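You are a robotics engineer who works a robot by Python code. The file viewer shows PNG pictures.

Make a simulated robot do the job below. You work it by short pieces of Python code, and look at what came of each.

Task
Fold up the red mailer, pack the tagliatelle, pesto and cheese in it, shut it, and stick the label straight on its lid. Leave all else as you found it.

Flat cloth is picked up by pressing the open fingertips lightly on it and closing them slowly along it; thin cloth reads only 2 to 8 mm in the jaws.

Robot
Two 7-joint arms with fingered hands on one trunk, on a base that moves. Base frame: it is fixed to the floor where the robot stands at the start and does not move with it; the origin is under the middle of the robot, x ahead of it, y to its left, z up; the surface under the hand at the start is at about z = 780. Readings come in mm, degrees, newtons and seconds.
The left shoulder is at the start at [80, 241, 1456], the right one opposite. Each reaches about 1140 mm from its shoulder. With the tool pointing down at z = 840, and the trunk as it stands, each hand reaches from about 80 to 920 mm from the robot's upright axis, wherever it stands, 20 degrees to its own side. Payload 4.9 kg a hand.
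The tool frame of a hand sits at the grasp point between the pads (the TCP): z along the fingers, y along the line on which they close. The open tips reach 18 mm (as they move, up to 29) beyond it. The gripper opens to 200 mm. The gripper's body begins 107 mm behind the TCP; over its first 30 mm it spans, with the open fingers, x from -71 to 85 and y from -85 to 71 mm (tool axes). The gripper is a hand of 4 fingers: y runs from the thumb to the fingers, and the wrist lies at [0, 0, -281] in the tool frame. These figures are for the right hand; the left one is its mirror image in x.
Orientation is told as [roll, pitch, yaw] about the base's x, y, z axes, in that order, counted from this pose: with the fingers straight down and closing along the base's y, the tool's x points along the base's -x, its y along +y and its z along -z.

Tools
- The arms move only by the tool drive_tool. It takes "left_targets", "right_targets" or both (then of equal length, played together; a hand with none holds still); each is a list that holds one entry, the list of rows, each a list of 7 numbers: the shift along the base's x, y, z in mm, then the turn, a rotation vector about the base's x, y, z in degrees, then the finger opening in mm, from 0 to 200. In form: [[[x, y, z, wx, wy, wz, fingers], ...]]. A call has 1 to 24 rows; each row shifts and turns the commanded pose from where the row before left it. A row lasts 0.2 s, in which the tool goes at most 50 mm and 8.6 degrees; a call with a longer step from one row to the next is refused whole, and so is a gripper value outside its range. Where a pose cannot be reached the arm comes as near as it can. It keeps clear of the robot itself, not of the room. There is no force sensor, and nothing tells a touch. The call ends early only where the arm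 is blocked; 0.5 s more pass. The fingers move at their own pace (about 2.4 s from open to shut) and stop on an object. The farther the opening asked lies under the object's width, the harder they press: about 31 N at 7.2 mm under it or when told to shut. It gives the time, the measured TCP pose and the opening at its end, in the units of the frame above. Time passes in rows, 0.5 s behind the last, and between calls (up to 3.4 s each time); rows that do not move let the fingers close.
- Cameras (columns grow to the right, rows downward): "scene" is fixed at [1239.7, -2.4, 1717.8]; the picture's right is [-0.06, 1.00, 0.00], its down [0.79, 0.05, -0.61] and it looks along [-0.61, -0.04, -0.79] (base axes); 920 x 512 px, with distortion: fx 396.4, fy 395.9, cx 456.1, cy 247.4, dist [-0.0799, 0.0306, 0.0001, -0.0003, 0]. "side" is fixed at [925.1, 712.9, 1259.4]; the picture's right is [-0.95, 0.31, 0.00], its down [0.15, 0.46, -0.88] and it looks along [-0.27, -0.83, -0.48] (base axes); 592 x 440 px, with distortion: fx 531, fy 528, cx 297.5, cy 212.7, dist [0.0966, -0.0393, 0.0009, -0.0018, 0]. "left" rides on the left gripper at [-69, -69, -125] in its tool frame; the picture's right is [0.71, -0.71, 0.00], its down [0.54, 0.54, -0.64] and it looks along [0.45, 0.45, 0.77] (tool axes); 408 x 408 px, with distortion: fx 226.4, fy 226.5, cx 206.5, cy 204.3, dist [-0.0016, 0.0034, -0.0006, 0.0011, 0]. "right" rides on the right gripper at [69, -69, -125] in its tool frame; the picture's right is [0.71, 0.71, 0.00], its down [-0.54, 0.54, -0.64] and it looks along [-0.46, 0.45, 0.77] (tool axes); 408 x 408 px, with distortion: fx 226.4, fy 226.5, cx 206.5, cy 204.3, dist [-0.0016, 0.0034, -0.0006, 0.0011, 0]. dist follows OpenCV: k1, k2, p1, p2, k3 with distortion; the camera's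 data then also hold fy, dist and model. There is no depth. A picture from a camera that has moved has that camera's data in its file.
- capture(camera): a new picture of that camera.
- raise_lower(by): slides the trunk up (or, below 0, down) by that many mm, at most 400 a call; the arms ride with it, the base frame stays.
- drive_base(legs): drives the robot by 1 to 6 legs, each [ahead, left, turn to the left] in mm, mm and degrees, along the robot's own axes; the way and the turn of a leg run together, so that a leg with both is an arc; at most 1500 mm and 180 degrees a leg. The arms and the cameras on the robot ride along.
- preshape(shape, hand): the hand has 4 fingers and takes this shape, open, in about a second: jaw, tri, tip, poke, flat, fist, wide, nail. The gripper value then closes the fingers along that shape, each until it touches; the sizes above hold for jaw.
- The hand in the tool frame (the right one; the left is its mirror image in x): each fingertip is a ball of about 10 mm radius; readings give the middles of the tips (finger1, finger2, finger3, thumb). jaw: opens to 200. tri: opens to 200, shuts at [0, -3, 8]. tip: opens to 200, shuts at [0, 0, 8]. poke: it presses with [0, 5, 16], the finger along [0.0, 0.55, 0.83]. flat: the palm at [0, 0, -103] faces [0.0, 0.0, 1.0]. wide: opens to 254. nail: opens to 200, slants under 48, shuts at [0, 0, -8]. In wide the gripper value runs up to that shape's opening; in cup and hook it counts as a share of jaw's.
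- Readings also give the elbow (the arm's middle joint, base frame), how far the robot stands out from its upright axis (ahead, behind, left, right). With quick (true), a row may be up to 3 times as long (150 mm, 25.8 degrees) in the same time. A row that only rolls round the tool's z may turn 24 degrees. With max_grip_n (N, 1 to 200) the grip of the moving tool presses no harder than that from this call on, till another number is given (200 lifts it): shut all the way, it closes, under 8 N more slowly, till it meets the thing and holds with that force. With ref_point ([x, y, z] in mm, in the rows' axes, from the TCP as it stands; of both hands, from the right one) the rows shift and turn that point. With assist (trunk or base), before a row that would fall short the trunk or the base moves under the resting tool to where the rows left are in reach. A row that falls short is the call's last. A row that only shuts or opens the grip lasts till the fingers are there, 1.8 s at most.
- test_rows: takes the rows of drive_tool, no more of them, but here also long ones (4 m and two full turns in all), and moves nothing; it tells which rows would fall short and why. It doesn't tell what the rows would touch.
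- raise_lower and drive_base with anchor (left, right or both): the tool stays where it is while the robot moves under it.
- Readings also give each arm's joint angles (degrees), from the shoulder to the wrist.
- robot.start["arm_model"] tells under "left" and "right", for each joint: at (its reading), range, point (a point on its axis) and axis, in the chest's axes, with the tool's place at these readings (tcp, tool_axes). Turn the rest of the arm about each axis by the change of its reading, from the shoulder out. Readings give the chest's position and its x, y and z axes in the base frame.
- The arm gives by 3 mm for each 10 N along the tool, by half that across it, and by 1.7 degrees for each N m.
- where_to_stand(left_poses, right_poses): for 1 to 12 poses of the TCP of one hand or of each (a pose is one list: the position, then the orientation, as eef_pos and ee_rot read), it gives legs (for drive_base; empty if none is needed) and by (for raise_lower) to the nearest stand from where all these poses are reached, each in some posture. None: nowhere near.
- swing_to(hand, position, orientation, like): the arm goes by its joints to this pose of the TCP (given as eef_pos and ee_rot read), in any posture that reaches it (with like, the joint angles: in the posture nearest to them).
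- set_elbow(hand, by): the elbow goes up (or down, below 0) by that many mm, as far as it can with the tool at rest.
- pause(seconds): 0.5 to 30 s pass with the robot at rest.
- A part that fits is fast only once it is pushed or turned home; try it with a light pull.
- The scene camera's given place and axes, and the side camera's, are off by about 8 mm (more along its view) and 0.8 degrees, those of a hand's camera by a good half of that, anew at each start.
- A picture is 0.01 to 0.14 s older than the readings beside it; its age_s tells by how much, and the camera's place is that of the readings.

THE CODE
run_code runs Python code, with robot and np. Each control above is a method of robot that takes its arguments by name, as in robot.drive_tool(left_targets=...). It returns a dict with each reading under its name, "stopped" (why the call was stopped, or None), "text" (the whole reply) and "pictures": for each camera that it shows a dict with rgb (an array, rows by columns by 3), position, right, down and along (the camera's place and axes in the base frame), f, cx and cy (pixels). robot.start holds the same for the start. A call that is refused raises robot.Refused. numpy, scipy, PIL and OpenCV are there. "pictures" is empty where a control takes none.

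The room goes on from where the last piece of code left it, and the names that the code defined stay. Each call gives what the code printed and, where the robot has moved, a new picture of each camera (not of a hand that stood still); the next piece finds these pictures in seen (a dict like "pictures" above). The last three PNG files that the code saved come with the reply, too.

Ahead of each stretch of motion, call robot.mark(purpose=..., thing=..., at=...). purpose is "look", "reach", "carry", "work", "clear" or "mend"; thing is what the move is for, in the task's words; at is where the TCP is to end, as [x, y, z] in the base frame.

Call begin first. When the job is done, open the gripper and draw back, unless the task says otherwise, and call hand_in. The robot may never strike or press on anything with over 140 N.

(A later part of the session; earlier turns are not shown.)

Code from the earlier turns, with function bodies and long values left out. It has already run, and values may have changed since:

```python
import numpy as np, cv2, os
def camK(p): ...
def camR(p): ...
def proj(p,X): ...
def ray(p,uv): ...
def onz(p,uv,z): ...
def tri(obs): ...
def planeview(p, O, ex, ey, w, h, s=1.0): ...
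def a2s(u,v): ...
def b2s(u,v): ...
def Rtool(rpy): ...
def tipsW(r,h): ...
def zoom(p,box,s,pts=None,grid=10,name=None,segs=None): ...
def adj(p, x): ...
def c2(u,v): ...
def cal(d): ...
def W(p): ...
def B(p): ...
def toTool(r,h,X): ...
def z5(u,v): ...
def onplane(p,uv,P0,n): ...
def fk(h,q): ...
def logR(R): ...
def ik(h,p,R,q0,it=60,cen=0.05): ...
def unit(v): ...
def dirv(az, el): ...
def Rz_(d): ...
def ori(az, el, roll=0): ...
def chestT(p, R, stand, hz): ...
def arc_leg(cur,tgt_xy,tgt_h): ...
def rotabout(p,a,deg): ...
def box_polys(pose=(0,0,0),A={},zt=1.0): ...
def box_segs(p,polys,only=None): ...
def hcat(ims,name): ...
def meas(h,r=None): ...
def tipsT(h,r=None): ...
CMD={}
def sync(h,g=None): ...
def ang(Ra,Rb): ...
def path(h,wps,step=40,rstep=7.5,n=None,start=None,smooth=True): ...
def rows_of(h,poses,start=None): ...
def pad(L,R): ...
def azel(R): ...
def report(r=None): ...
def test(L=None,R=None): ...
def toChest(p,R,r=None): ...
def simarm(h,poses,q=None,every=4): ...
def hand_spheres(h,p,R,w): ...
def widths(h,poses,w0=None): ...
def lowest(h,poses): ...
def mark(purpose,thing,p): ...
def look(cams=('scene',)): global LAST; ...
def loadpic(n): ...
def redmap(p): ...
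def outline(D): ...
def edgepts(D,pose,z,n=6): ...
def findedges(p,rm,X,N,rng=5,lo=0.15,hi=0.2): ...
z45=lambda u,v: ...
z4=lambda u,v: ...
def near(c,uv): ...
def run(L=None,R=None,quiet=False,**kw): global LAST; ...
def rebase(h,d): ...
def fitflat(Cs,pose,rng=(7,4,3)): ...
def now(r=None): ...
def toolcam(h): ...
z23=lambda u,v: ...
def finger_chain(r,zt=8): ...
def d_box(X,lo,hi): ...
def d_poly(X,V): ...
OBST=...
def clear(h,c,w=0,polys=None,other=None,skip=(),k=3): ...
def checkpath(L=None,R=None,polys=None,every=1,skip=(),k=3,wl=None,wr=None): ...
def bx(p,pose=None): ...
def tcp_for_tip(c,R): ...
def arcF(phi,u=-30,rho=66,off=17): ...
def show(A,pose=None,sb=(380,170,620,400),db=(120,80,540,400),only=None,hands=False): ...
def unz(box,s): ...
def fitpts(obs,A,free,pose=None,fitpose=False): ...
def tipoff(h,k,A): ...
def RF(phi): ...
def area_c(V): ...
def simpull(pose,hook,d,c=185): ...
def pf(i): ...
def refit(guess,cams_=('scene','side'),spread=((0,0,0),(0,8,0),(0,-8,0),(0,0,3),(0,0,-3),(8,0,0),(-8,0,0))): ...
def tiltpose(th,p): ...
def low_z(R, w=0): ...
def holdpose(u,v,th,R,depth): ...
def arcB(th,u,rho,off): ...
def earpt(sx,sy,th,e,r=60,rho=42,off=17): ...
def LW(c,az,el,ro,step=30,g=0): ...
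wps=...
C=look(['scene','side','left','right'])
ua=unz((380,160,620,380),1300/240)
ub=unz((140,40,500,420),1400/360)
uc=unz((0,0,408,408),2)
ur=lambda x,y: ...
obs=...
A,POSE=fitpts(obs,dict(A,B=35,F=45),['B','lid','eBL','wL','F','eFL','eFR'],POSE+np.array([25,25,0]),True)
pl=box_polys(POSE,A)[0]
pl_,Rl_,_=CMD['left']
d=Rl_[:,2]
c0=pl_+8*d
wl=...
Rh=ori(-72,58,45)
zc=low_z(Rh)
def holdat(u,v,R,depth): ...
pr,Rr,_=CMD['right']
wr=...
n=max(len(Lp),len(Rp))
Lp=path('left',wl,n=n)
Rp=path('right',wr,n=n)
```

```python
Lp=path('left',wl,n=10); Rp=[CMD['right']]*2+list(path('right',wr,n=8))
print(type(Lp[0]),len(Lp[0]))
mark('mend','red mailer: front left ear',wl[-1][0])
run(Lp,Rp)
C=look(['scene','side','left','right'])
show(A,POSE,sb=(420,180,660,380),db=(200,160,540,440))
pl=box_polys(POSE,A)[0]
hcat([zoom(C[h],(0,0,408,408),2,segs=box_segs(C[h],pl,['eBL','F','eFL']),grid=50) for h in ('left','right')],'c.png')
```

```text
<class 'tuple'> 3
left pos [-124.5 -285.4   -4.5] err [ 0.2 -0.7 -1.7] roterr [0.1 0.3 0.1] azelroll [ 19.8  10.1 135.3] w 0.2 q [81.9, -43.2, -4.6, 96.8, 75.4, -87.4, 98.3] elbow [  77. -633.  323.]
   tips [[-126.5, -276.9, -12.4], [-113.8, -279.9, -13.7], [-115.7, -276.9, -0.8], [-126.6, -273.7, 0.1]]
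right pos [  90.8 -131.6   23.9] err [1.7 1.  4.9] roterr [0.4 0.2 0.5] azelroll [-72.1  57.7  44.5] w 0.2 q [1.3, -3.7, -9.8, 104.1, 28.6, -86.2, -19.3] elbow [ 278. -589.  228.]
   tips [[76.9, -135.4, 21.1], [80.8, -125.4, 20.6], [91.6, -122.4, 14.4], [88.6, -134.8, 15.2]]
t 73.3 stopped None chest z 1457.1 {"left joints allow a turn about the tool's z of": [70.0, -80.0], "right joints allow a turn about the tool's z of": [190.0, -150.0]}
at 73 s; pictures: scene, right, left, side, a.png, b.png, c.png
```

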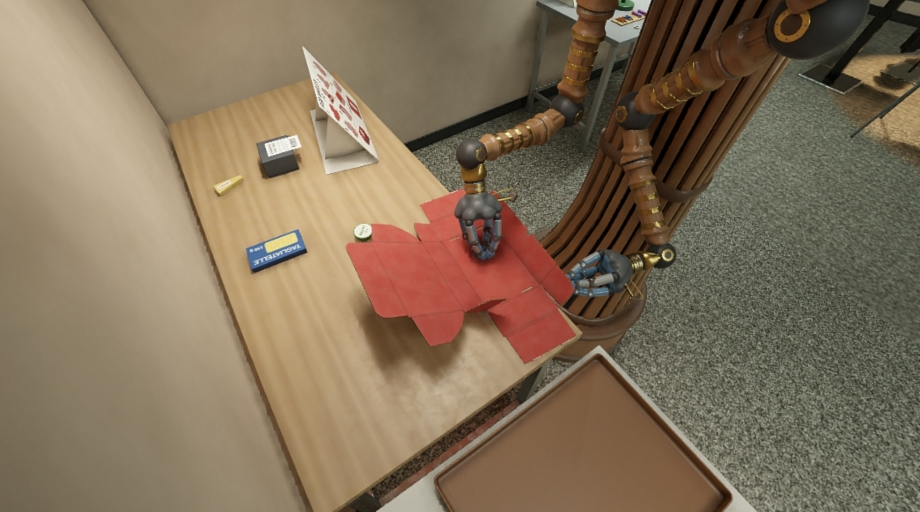

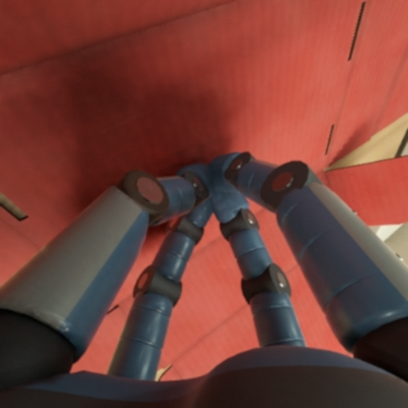

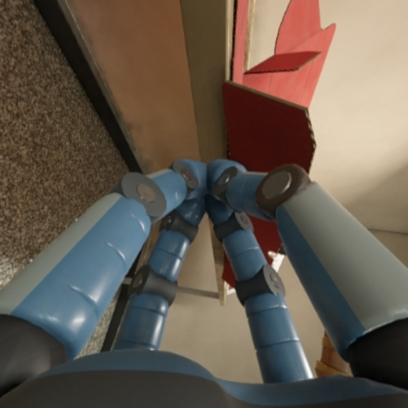

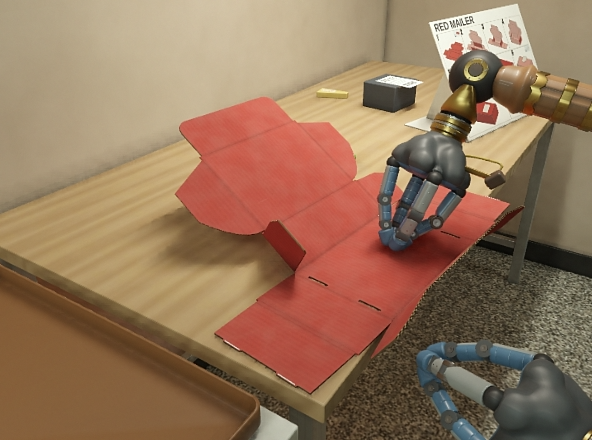

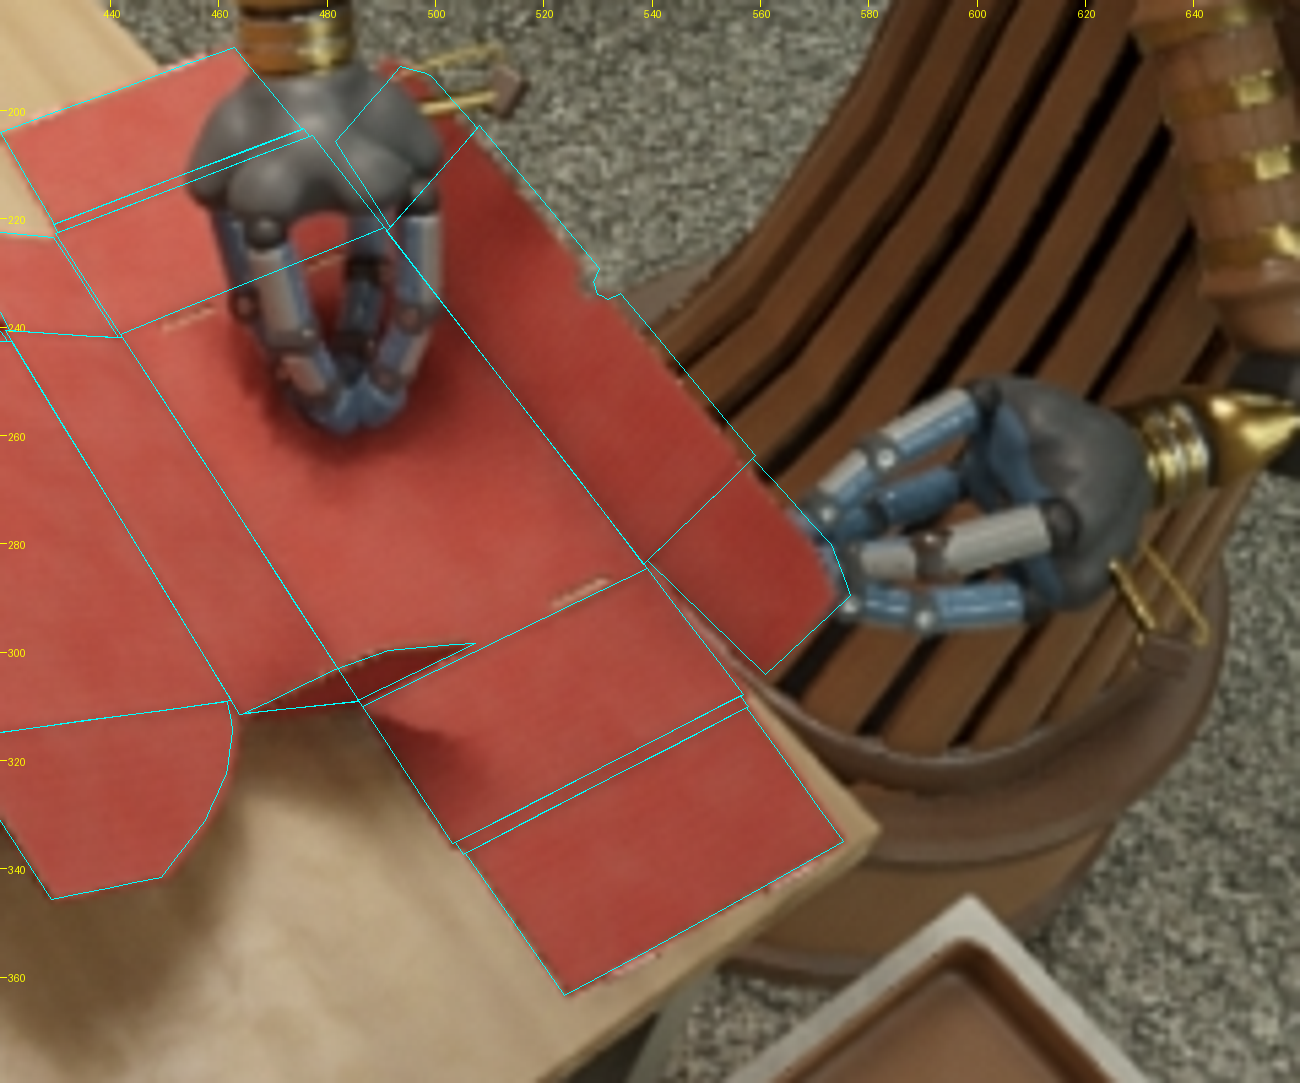

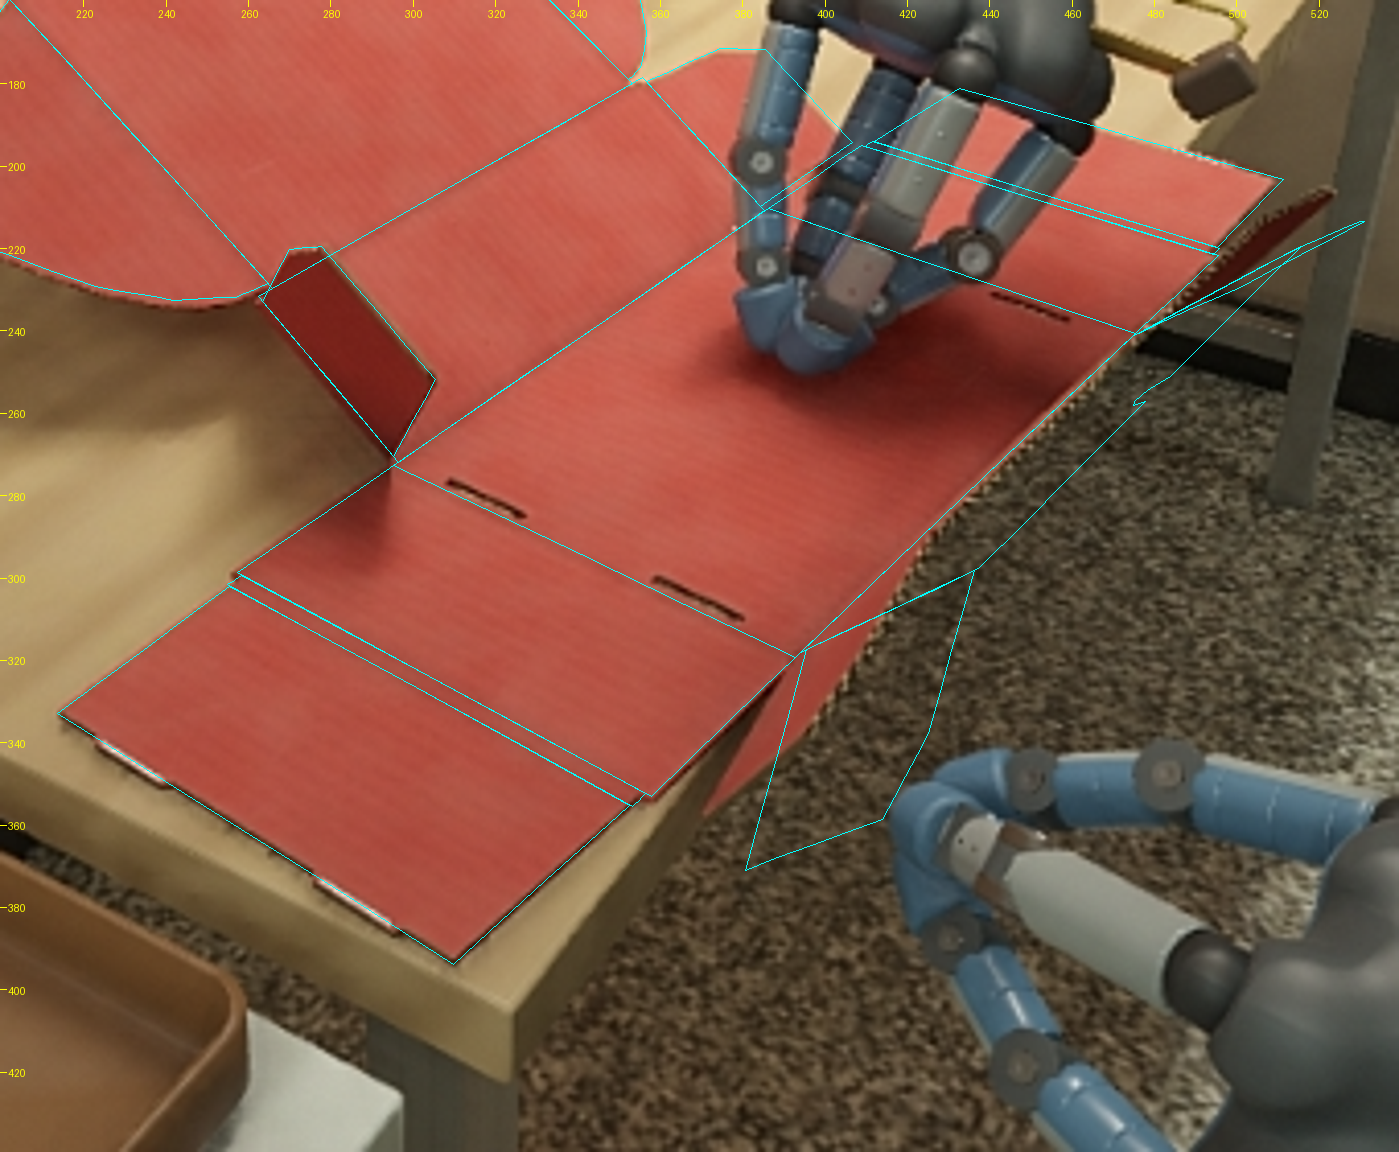

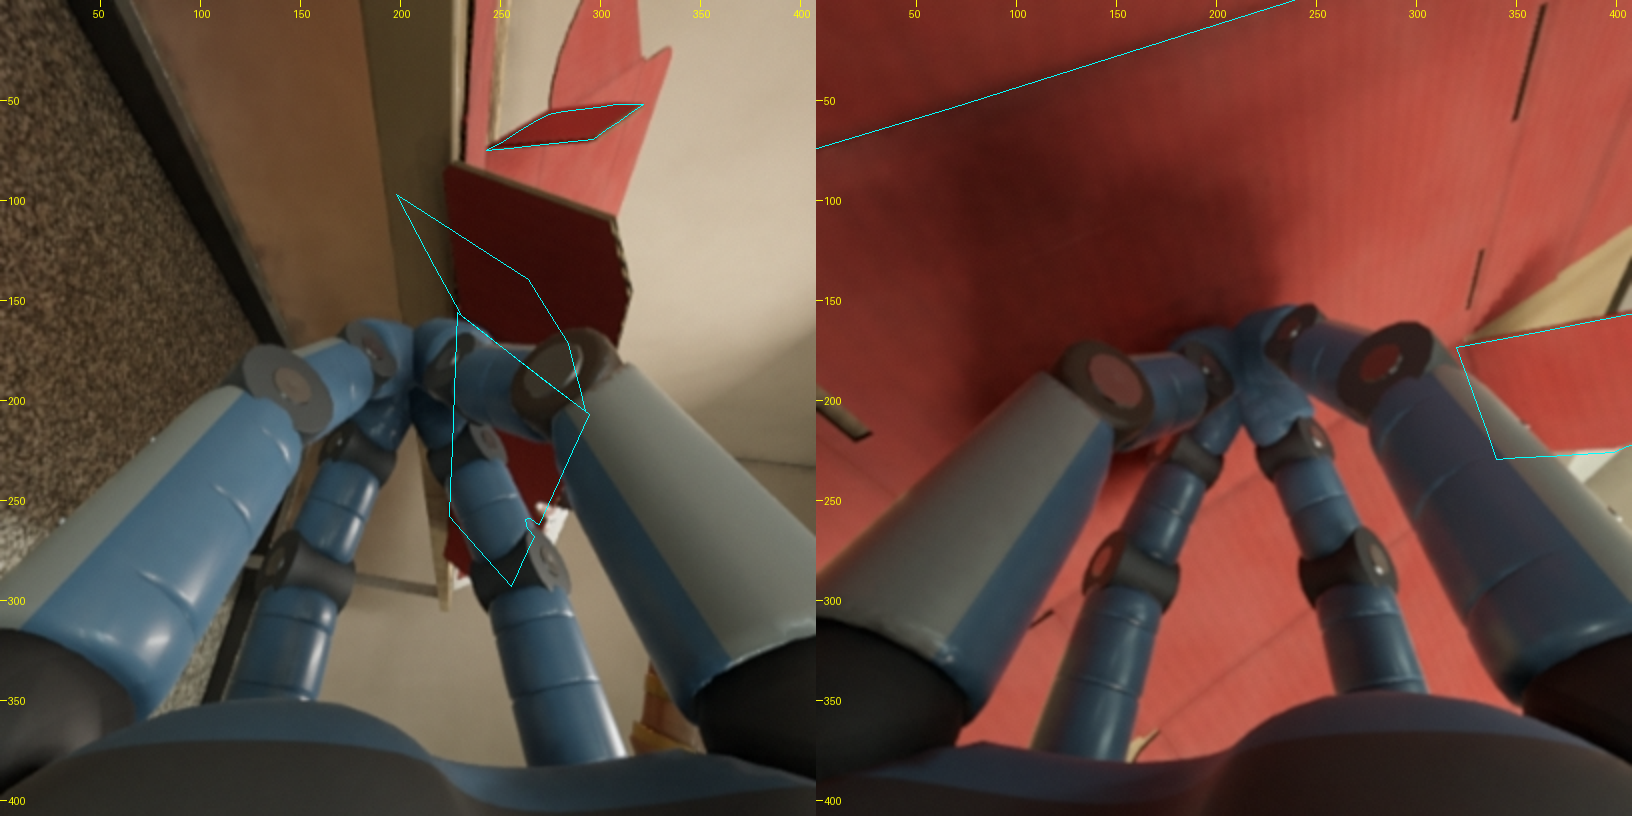

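```python
ua=unz((420,180,660,380),1300/240); ub=unz((200,160,540,440),1400/340)
obs=[('left','eFL',(-211.9,-89.5),uc(450,165)),('left','eFL',(-211.9,-151),uc(612,220)),('left','eFL',(-187,-163),uc(631,290)),('side','eFR',(211.9,-151),ub(1333,190)),('side','eFL',(-211.9,-89.5),ub(703,818)),('scene','eFL',(-211.9,-151),ua(840,597)),('scene','F',(0,-159),ua(585,292))]
A,_=fitpts(obs,dict(A,F=58,eFL=-9),['F','eFL','eFR'],POSE,False)
spec=[(60,-9,52,44,19,22,12),(62,25,54,40,17,36,18),(62,60,55,34,17,54,26),(60,90,55,28,17,72,33),(56,120,55,24,17,88,39),(52,148,55,22,17,98,44)]
wps=[]
for th,e,r,rho,off,az,el in spec:
    wps.append(LW(earpt(-1,-1,th,e,r,rho,off),az,el,135,20))
    pl=box_polys(POSE,dict(A,F=th,eFL=e))[0]
    print(e,wps[-1][0],clear('left',wps[-1][:2],0,pl,k=5))
Lp=path('left',wps); print(len(Lp)); test(Lp); checkpath(L=Lp,every=3)
```

```text
{'F': 59.1, 'eFL': -10.8, 'eFR': -7.3} [] [-2.5 -2.2  0.5 -0.4  0.2  2.5  1.4 -1.4 -0.2  1.2 -1.   0.4 -0.5 -0. ]
-9 [-134.  -252.2   27.5] [('eFL', 1), ('table', 36), ('F', 36), ('L', 37), ('bL', 48)]
25 [-139.8 -217.3   42.6] [('eFL', 1), ('table', 23), ('L', 23), ('bL', 26), ('iL', 28)]
60 [-124.2 -186.    53.3] [('eFL', 0), ('L', 28), ('bL', 30), ('table', 30), ('iL', 31)]
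90 [ -98.1 -171.3   57.7] [('eFL', 0), ('F', 32), ('L', 35), ('table', 37), ('base', 37)]
120 [ -68.4 -172.9   57.9] [('eFL', 0), ('F', 27), ('base', 35), ('L', 36), ('table', 37)]
148 [ -44.4 -186.7   51.4] [('eFL', 1), ('F', 18), ('base', 28), ('table', 30), ('L', 34)]
14
14 rows: every row is in reach
left fingertips at the last pose, as now bent (base frame): [[620.0, 167.0, 819.0], [614.0, 177.0, 817.0], [607.0, 171.0, 827.0], [613.0, 161.0, 829.0]]
0 L [-129, -272, 12] [('table', 51), ('trunk', 81), ('cart', 134)] | R [89, -133, 19] [('table', -3), ('trunk', 229), ('pesto', 246)]
3 L [-139, -225, 40] [('table', 24), ('cart', 72), ('tray', 76)] | R [89, -133, 19] [('table', -3), ('trunk', 229), ('pesto', 246)]
6 L [-126, -188, 53] [('table', 29), ('tray', 45), ('cart', 66)] | R [89, -133, 19] [('table', -3), ('trunk', 229), ('pesto', 246)]
9 L [-98, -171, 58] [('table', 37), ('tray', 75), ('cart', 81)] | R [89, -133, 19] [('table', -3), ('trunk', 229), ('pesto', 246)]
12 L [-60, -176, 57] [('table', 36), ('hand', 105), ('tray', 117)] | R [89, -133, 19] [('table', -3), ('trunk', 229), ('pesto', 246)]
13 L [-44, -187, 51] [('table', 30), ('hand', 91), ('tray', 135)] | R [89, -133, 19] [('table', -3), ('trunk', 229), ('pesto', 246)]
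at 73 s; pictures: scene, side
```

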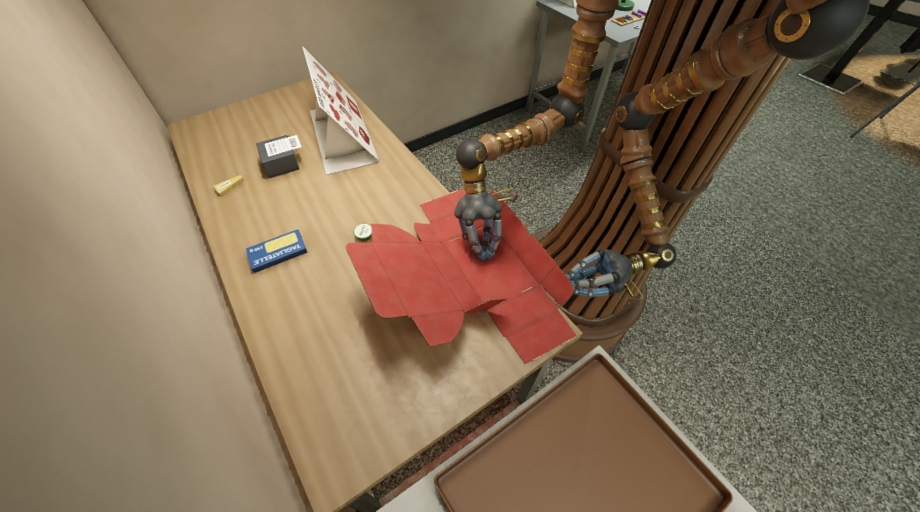

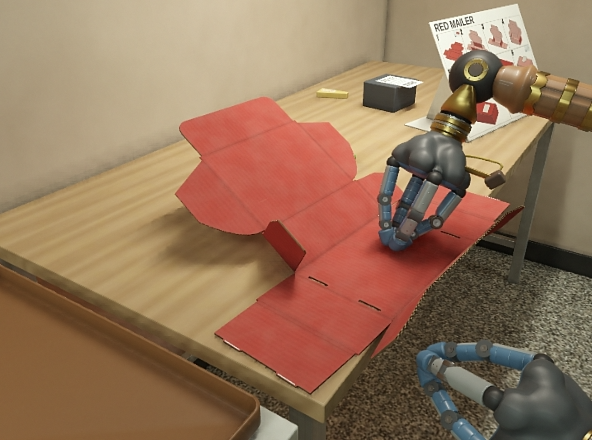

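```python
spec=[(60,-9,50,44,19,22,12),(63,25,52,46,17,36,18),(64,60,54,47,17,54,26),(63,90,54,44,17,72,33),(61,120,54,32,17,88,39),(59,148,54,20,17,98,44)]
wps=[LW(earpt(-1,-1,th,e,r,rho,off),az,el,135,20) for th,e,r,rho,off,az,el in spec]
Lp=path('left',wps)
mark('work','red mailer: front left ear',wps[-1][0])
run(Lp)
C=look(['scene','side','left','right'])
A=dict(A,F=59,eFL=148)
show(A,POSE,sb=(420,180,660,380),db=(200,160,540,440))
pl=box_polys(POSE,A)[0]
hcat([zoom(C[h],(0,0,408,408),2,segs=box_segs(C[h],pl,['eBL','F','eFL']),grid=50) for h in ('left','right')],'c.png')
```

```text
left pos [ -45.7 -179.1   44.3] err [-1.1  1.7 -2.3] roterr [ 0.2  0.3 -0.2] azelroll [ 98.1  44.3 135.2] w 0.2 q [55.6, -3.5, -44.8, 100.0, 43.3, -107.7, 128.1] elbow [-179. -560.  231.]
   tips [[-43.4, -174.6, 33.6], [-44.3, -185.8, 32.3], [-36.6, -186.2, 41.9], [-33.9, -174.8, 42.3]]
right pos [  90.8 -131.5   24. ] err [1.7 1.1 5. ] roterr [0.3 0.2 0.4] azelroll [-72.   57.7  44.6] w 0.2 q [1.3, -3.8, -9.7, 104.3, 28.5, -86.3, -19.2] elbow [ 280. -590.  227.]
   tips [[76.9, -135.2, 21.2], [80.8, -125.2, 20.7], [91.6, -122.2, 14.4], [88.6, -134.6, 15.3]]
t 76.7 stopped None chest z 1457.4 {"left joints allow a turn about the tool's z of": [300.0, -40.0]}
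at 77 s; pictures: scene, left, side, a.png, b.png, c.png
```

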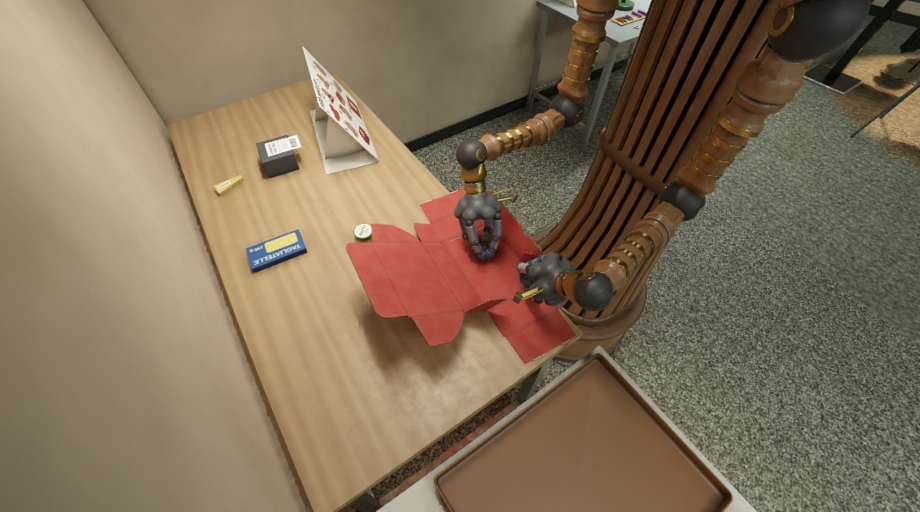

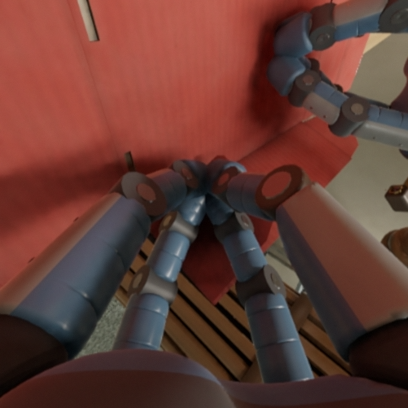

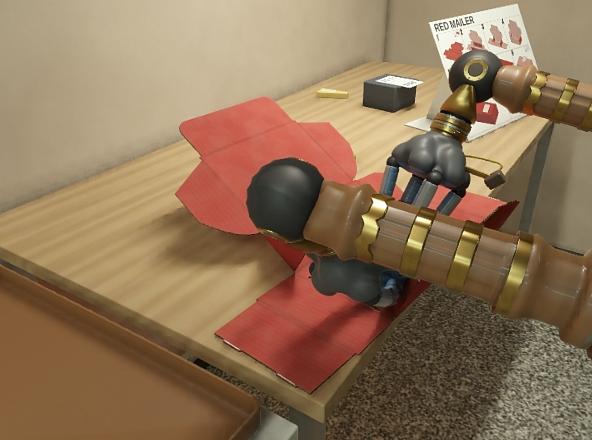

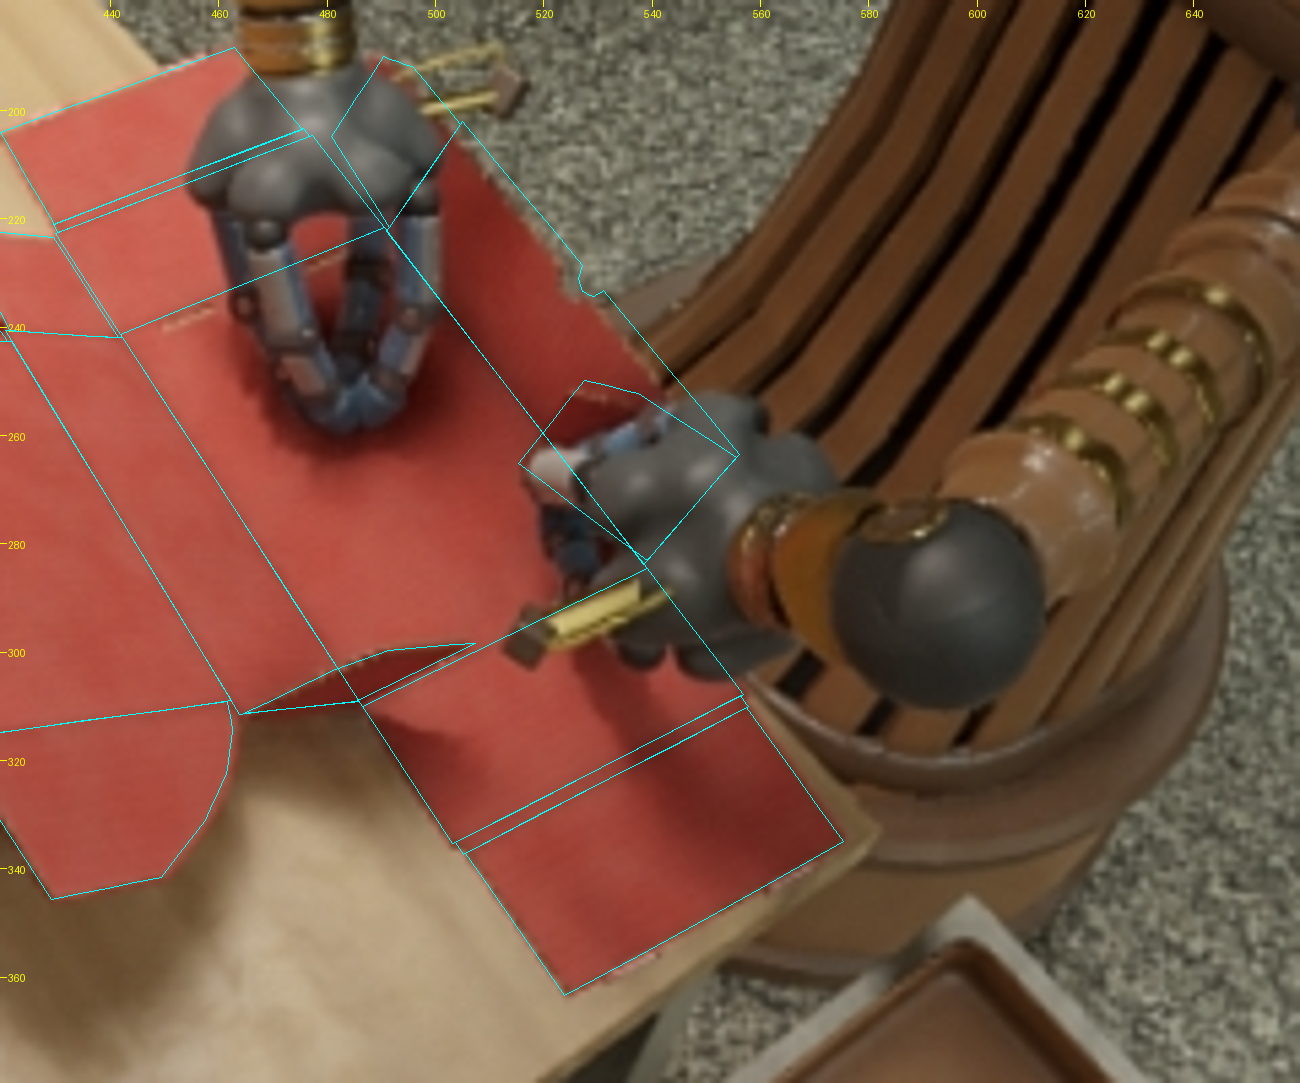

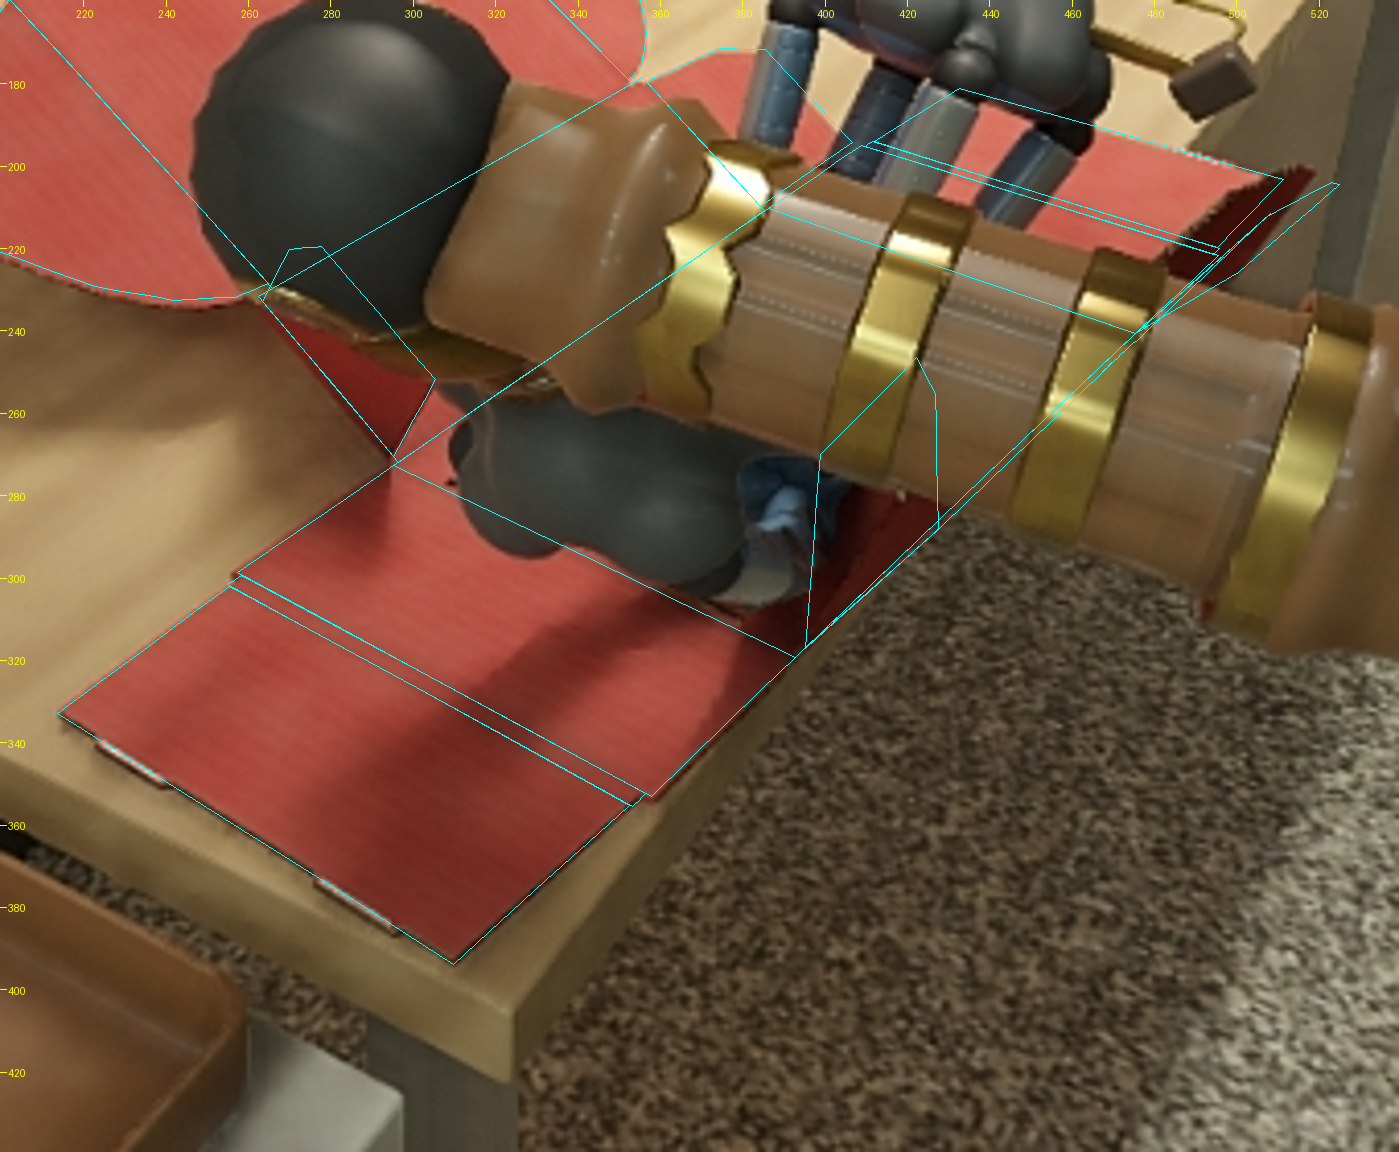

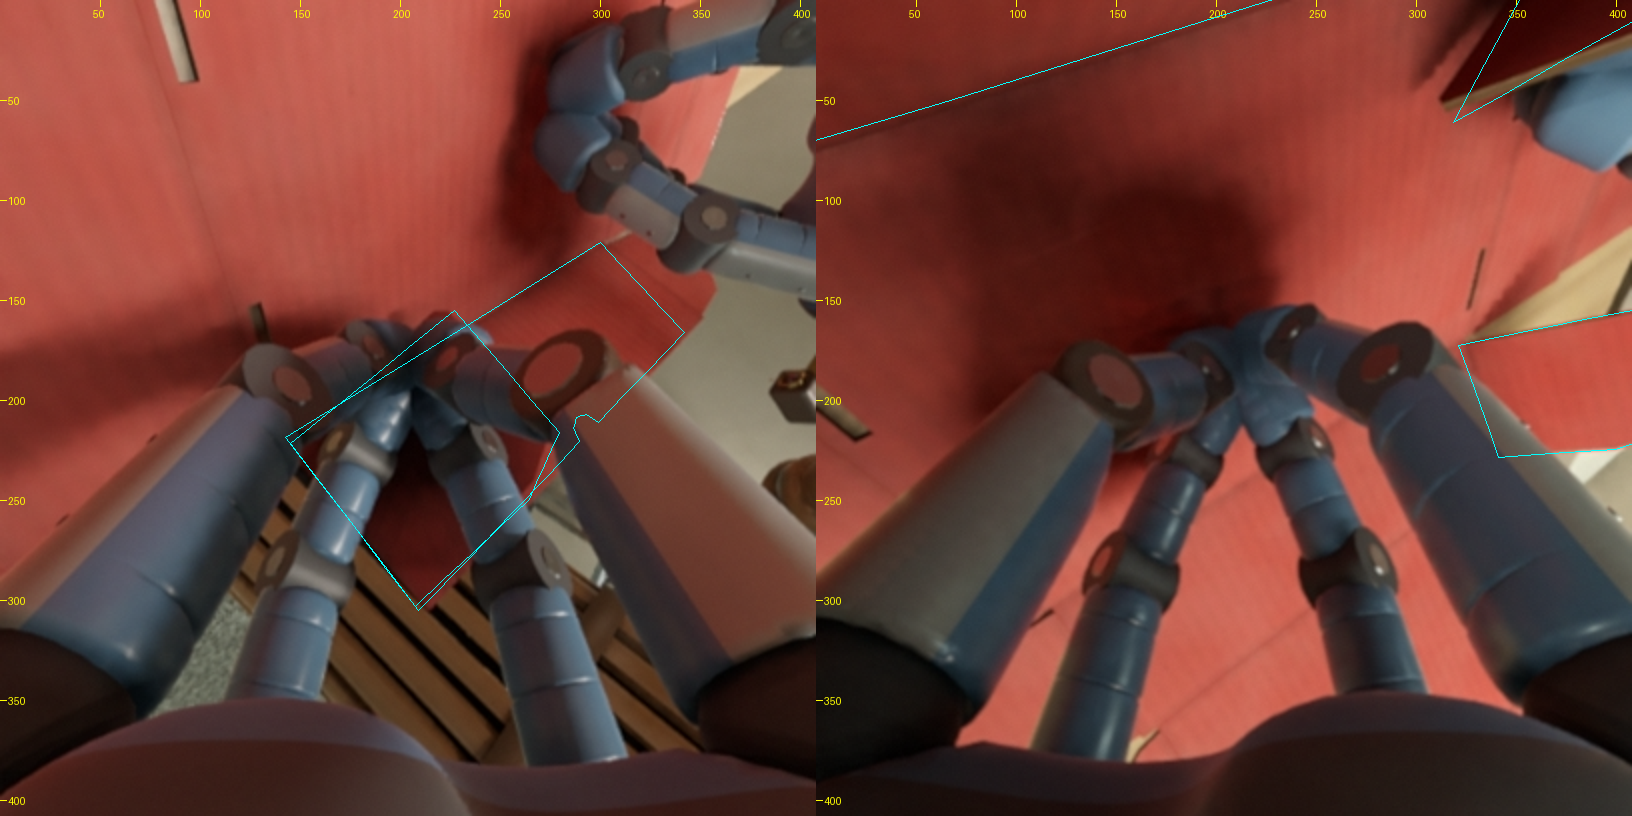

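```python
print(OBST)
A=dict(A,F=65,eFL=74)
wl=[LW(earpt(-1,-1,64,115,54,22,18),88,41,135,25),LW(earpt(-1,-1,64,72,56,24,24),74,35,135,30),LW([-160,-215,50],56,26,135,40),LW([-198,-268,25],32,14,135,40),LW([-215,-282,-20],12,3,135,40)]
Lp=path('left',wl); print(len(Lp))
pr,Rr,_=CMD['right']; Rk=ori(-84,62,45)
# find where the cone first meets F
pl=box_polys(POSE,A)[0]
for v in (-45,-55,-60,-65,-70,-75):
    p=holdat(-45,v,Rk,-8); print(v,clear('right',(p,Rk),0,pl,k=3))
checkpath(L=Lp,polys=pl,every=2,k=3); test(Lp)
```

```text
{'table': ([-257, -201, -25], [1330, 535, 0]), 'cart': ([-1000, -205, -40], [-304, 600, 18]), 'pesto': ([322, 90, 0], [386, 154, 22]), 'tagl': ([380, 280, 0], [495, 450, 32]), 'card': ([625, -130, 0], [1100, 110, 265]), 'disp': ([765, 160, 0], [900, 295, 75]), 'cheese': ([770, 355, 0], [835, 462, 28]), 'wall': ([-1000, 545, -100], [1400, 700, 1500]), 'tray': ([-1000, -185, 0], [-315, 330, 48])}
13
-45 [('base', 11), ('table', 13), ('F', 21)]
-55 [('base', 11), ('F', 12), ('table', 13)]
-60 [('F', 8), ('base', 11), ('table', 13)]
-65 [('F', 3), ('base', 11), ('table', 13)]
-70 [('F', -1), ('base', 11), ('table', 13)]
-75 [('F', -6), ('base', 11), ('table', 13)]
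0 L [-65, -166, 51] [('eFL', -12), ('F', 25), ('base', 28)] | R [89, -133, 19] [('base', -5), ('table', -3), ('F', 34)]
2 L [-111, -169, 48] [('eFL', -1), ('L', 25), ('table', 27)] | R [89, -133, 19] [('base', -5), ('table', -3), ('F', 34)]
4 L [-149, -195, 51] [('iL', 28), ('bL', 28), ('L', 29)] | R [89, -133, 19] [('base', -5), ('table', -3), ('F', 34)]
6 L [-176, -233, 52] [('table', 38), ('L', 41), ('bL', 41)] | R [89, -133, 19] [('base', -5), ('table', -3), ('F', 34)]
8 L [-196, -266, 36] [('table', 52), ('iL', 62), ('bL', 63)] | R [89, -133, 19] [('base', -5), ('table', -3), ('F', 34)]
10 L [-209, -283, 14] [('table', 62), ('iL', 75), ('bL', 79)] | R [89, -133, 19] [('base', -5), ('table', -3), ('F', 34)]
12 L [-217, -291, -20] [('table', 69), ('iL', 85), ('bL', 88)] | R [89, -133, 19] [('base', -5), ('table', -3), ('F', 34)]
13 rows: every row is in reach
left fingertips at the last pose, as now bent (base frame): [[699.0, 355.0, 753.0], [688.0, 349.0, 752.0], [689.0, 350.0, 765.0], [700.0, 355.0, 765.0]]
at 77 s; pictures: scene, side
```

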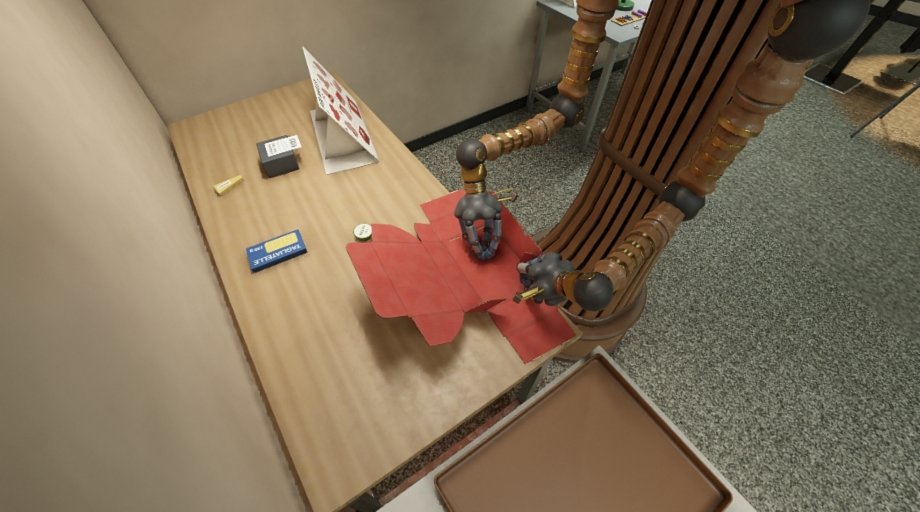

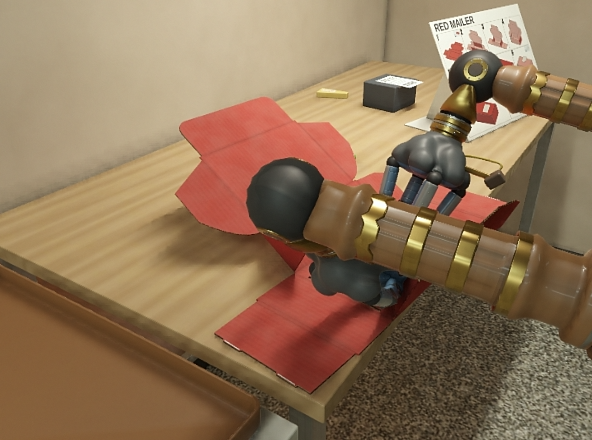

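```python
wr=[(pr+np.array([-4,-2,14]),Rr,0,20),(holdat(-30,-35,Rk,-9),ori(-80,61,45),0,30),(holdat(-62,-64,Rk,-8),Rk,0,25),(holdat(-62,-85,Rk,-8),Rk,0,12),(holdat(-62,-103,Rk,-8),Rk,0,9)]
Rp=[CMD['right']]*4+list(path('right',wr,n=10))
Lp=path('left',wl,n=14)
checkpath(L=Lp,R=Rp,polys=pl,every=3,k=2)
mark('mend','red mailer: bring the left wall over the table edge again',wr[-1][0])
run(Lp,Rp)
C=look(['scene','side','left','right'])
P2=POSE+np.array([0,-30,2.5])
show(A,P2,sb=(380,170,640,380),db=(140,100,540,440))
```

```text
0 L [-63, -167, 51] [('eFL', -10), ('F', 25)] | R [89, -133, 19] [('base', -5), ('table', -3)]
3 L [-126, -173, 48] [('eFL', 14), ('L', 25)] | R [89, -133, 19] [('base', -5), ('table', -3)]
6 L [-170, -224, 54] [('table', 35), ('L', 37)] | R [39, -159, 35] [('base', 11), ('table', 13)]
9 L [-198, -270, 33] [('table', 54), ('iL', 65)] | R [-6, -195, 34] [('F', -1), ('base', 11)]
12 L [-214, -289, -3] [('table', 66), ('iL', 81)] | R [-8, -222, 34] [('F', -12), ('base', 11)]
13 L [-217, -291, -20] [('table', 69), ('iL', 85)] | R [-9, -229, 34] [('F', -11), ('base', 13)]
left pos [-216.9 -288.6  -21.8] err [-0.1  2.2 -2.3] roterr [-0.3  0.4  0.1] azelroll [ 11.9   3.3 135.3] w 0.2 q [88.2, -34.4, -2.3, 86.2, 82.6, -92.2, 96.4] elbow [  24. -599.  286.]
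   tips [[-220.0, -279.5, -28.8], [-208.7, -280.4, -29.3], [-209.6, -280.1, -16.3], [-220.8, -277.9, -16.0]]
right pos [  -8.5 -229.2   34.8] err [ 0.7 -0.5  0.8] roterr [-0.1 -0.1 -0. ] azelroll [-84.1  62.1  45.2] w 0.2 q [-6.7, -7.7, -17.6, 110.7, 22.1, -89.5, -14.5] elbow [ 276. -628.  228.]
   tips [[-21.1, -235.7, 31.1], [-19.2, -225.1, 30.6], [-8.7, -219.9, 24.1], [-9.0, -233.2, 25.4]]
t 80.6 stopped None chest z 1456.5 {"left joints allow a turn about the tool's z of": [260.0, -70.0], "right joints allow a turn about the tool's z of": [190.0, -160.0]}
at 81 s; pictures: scene, right, left, side, a.png, b.png
```

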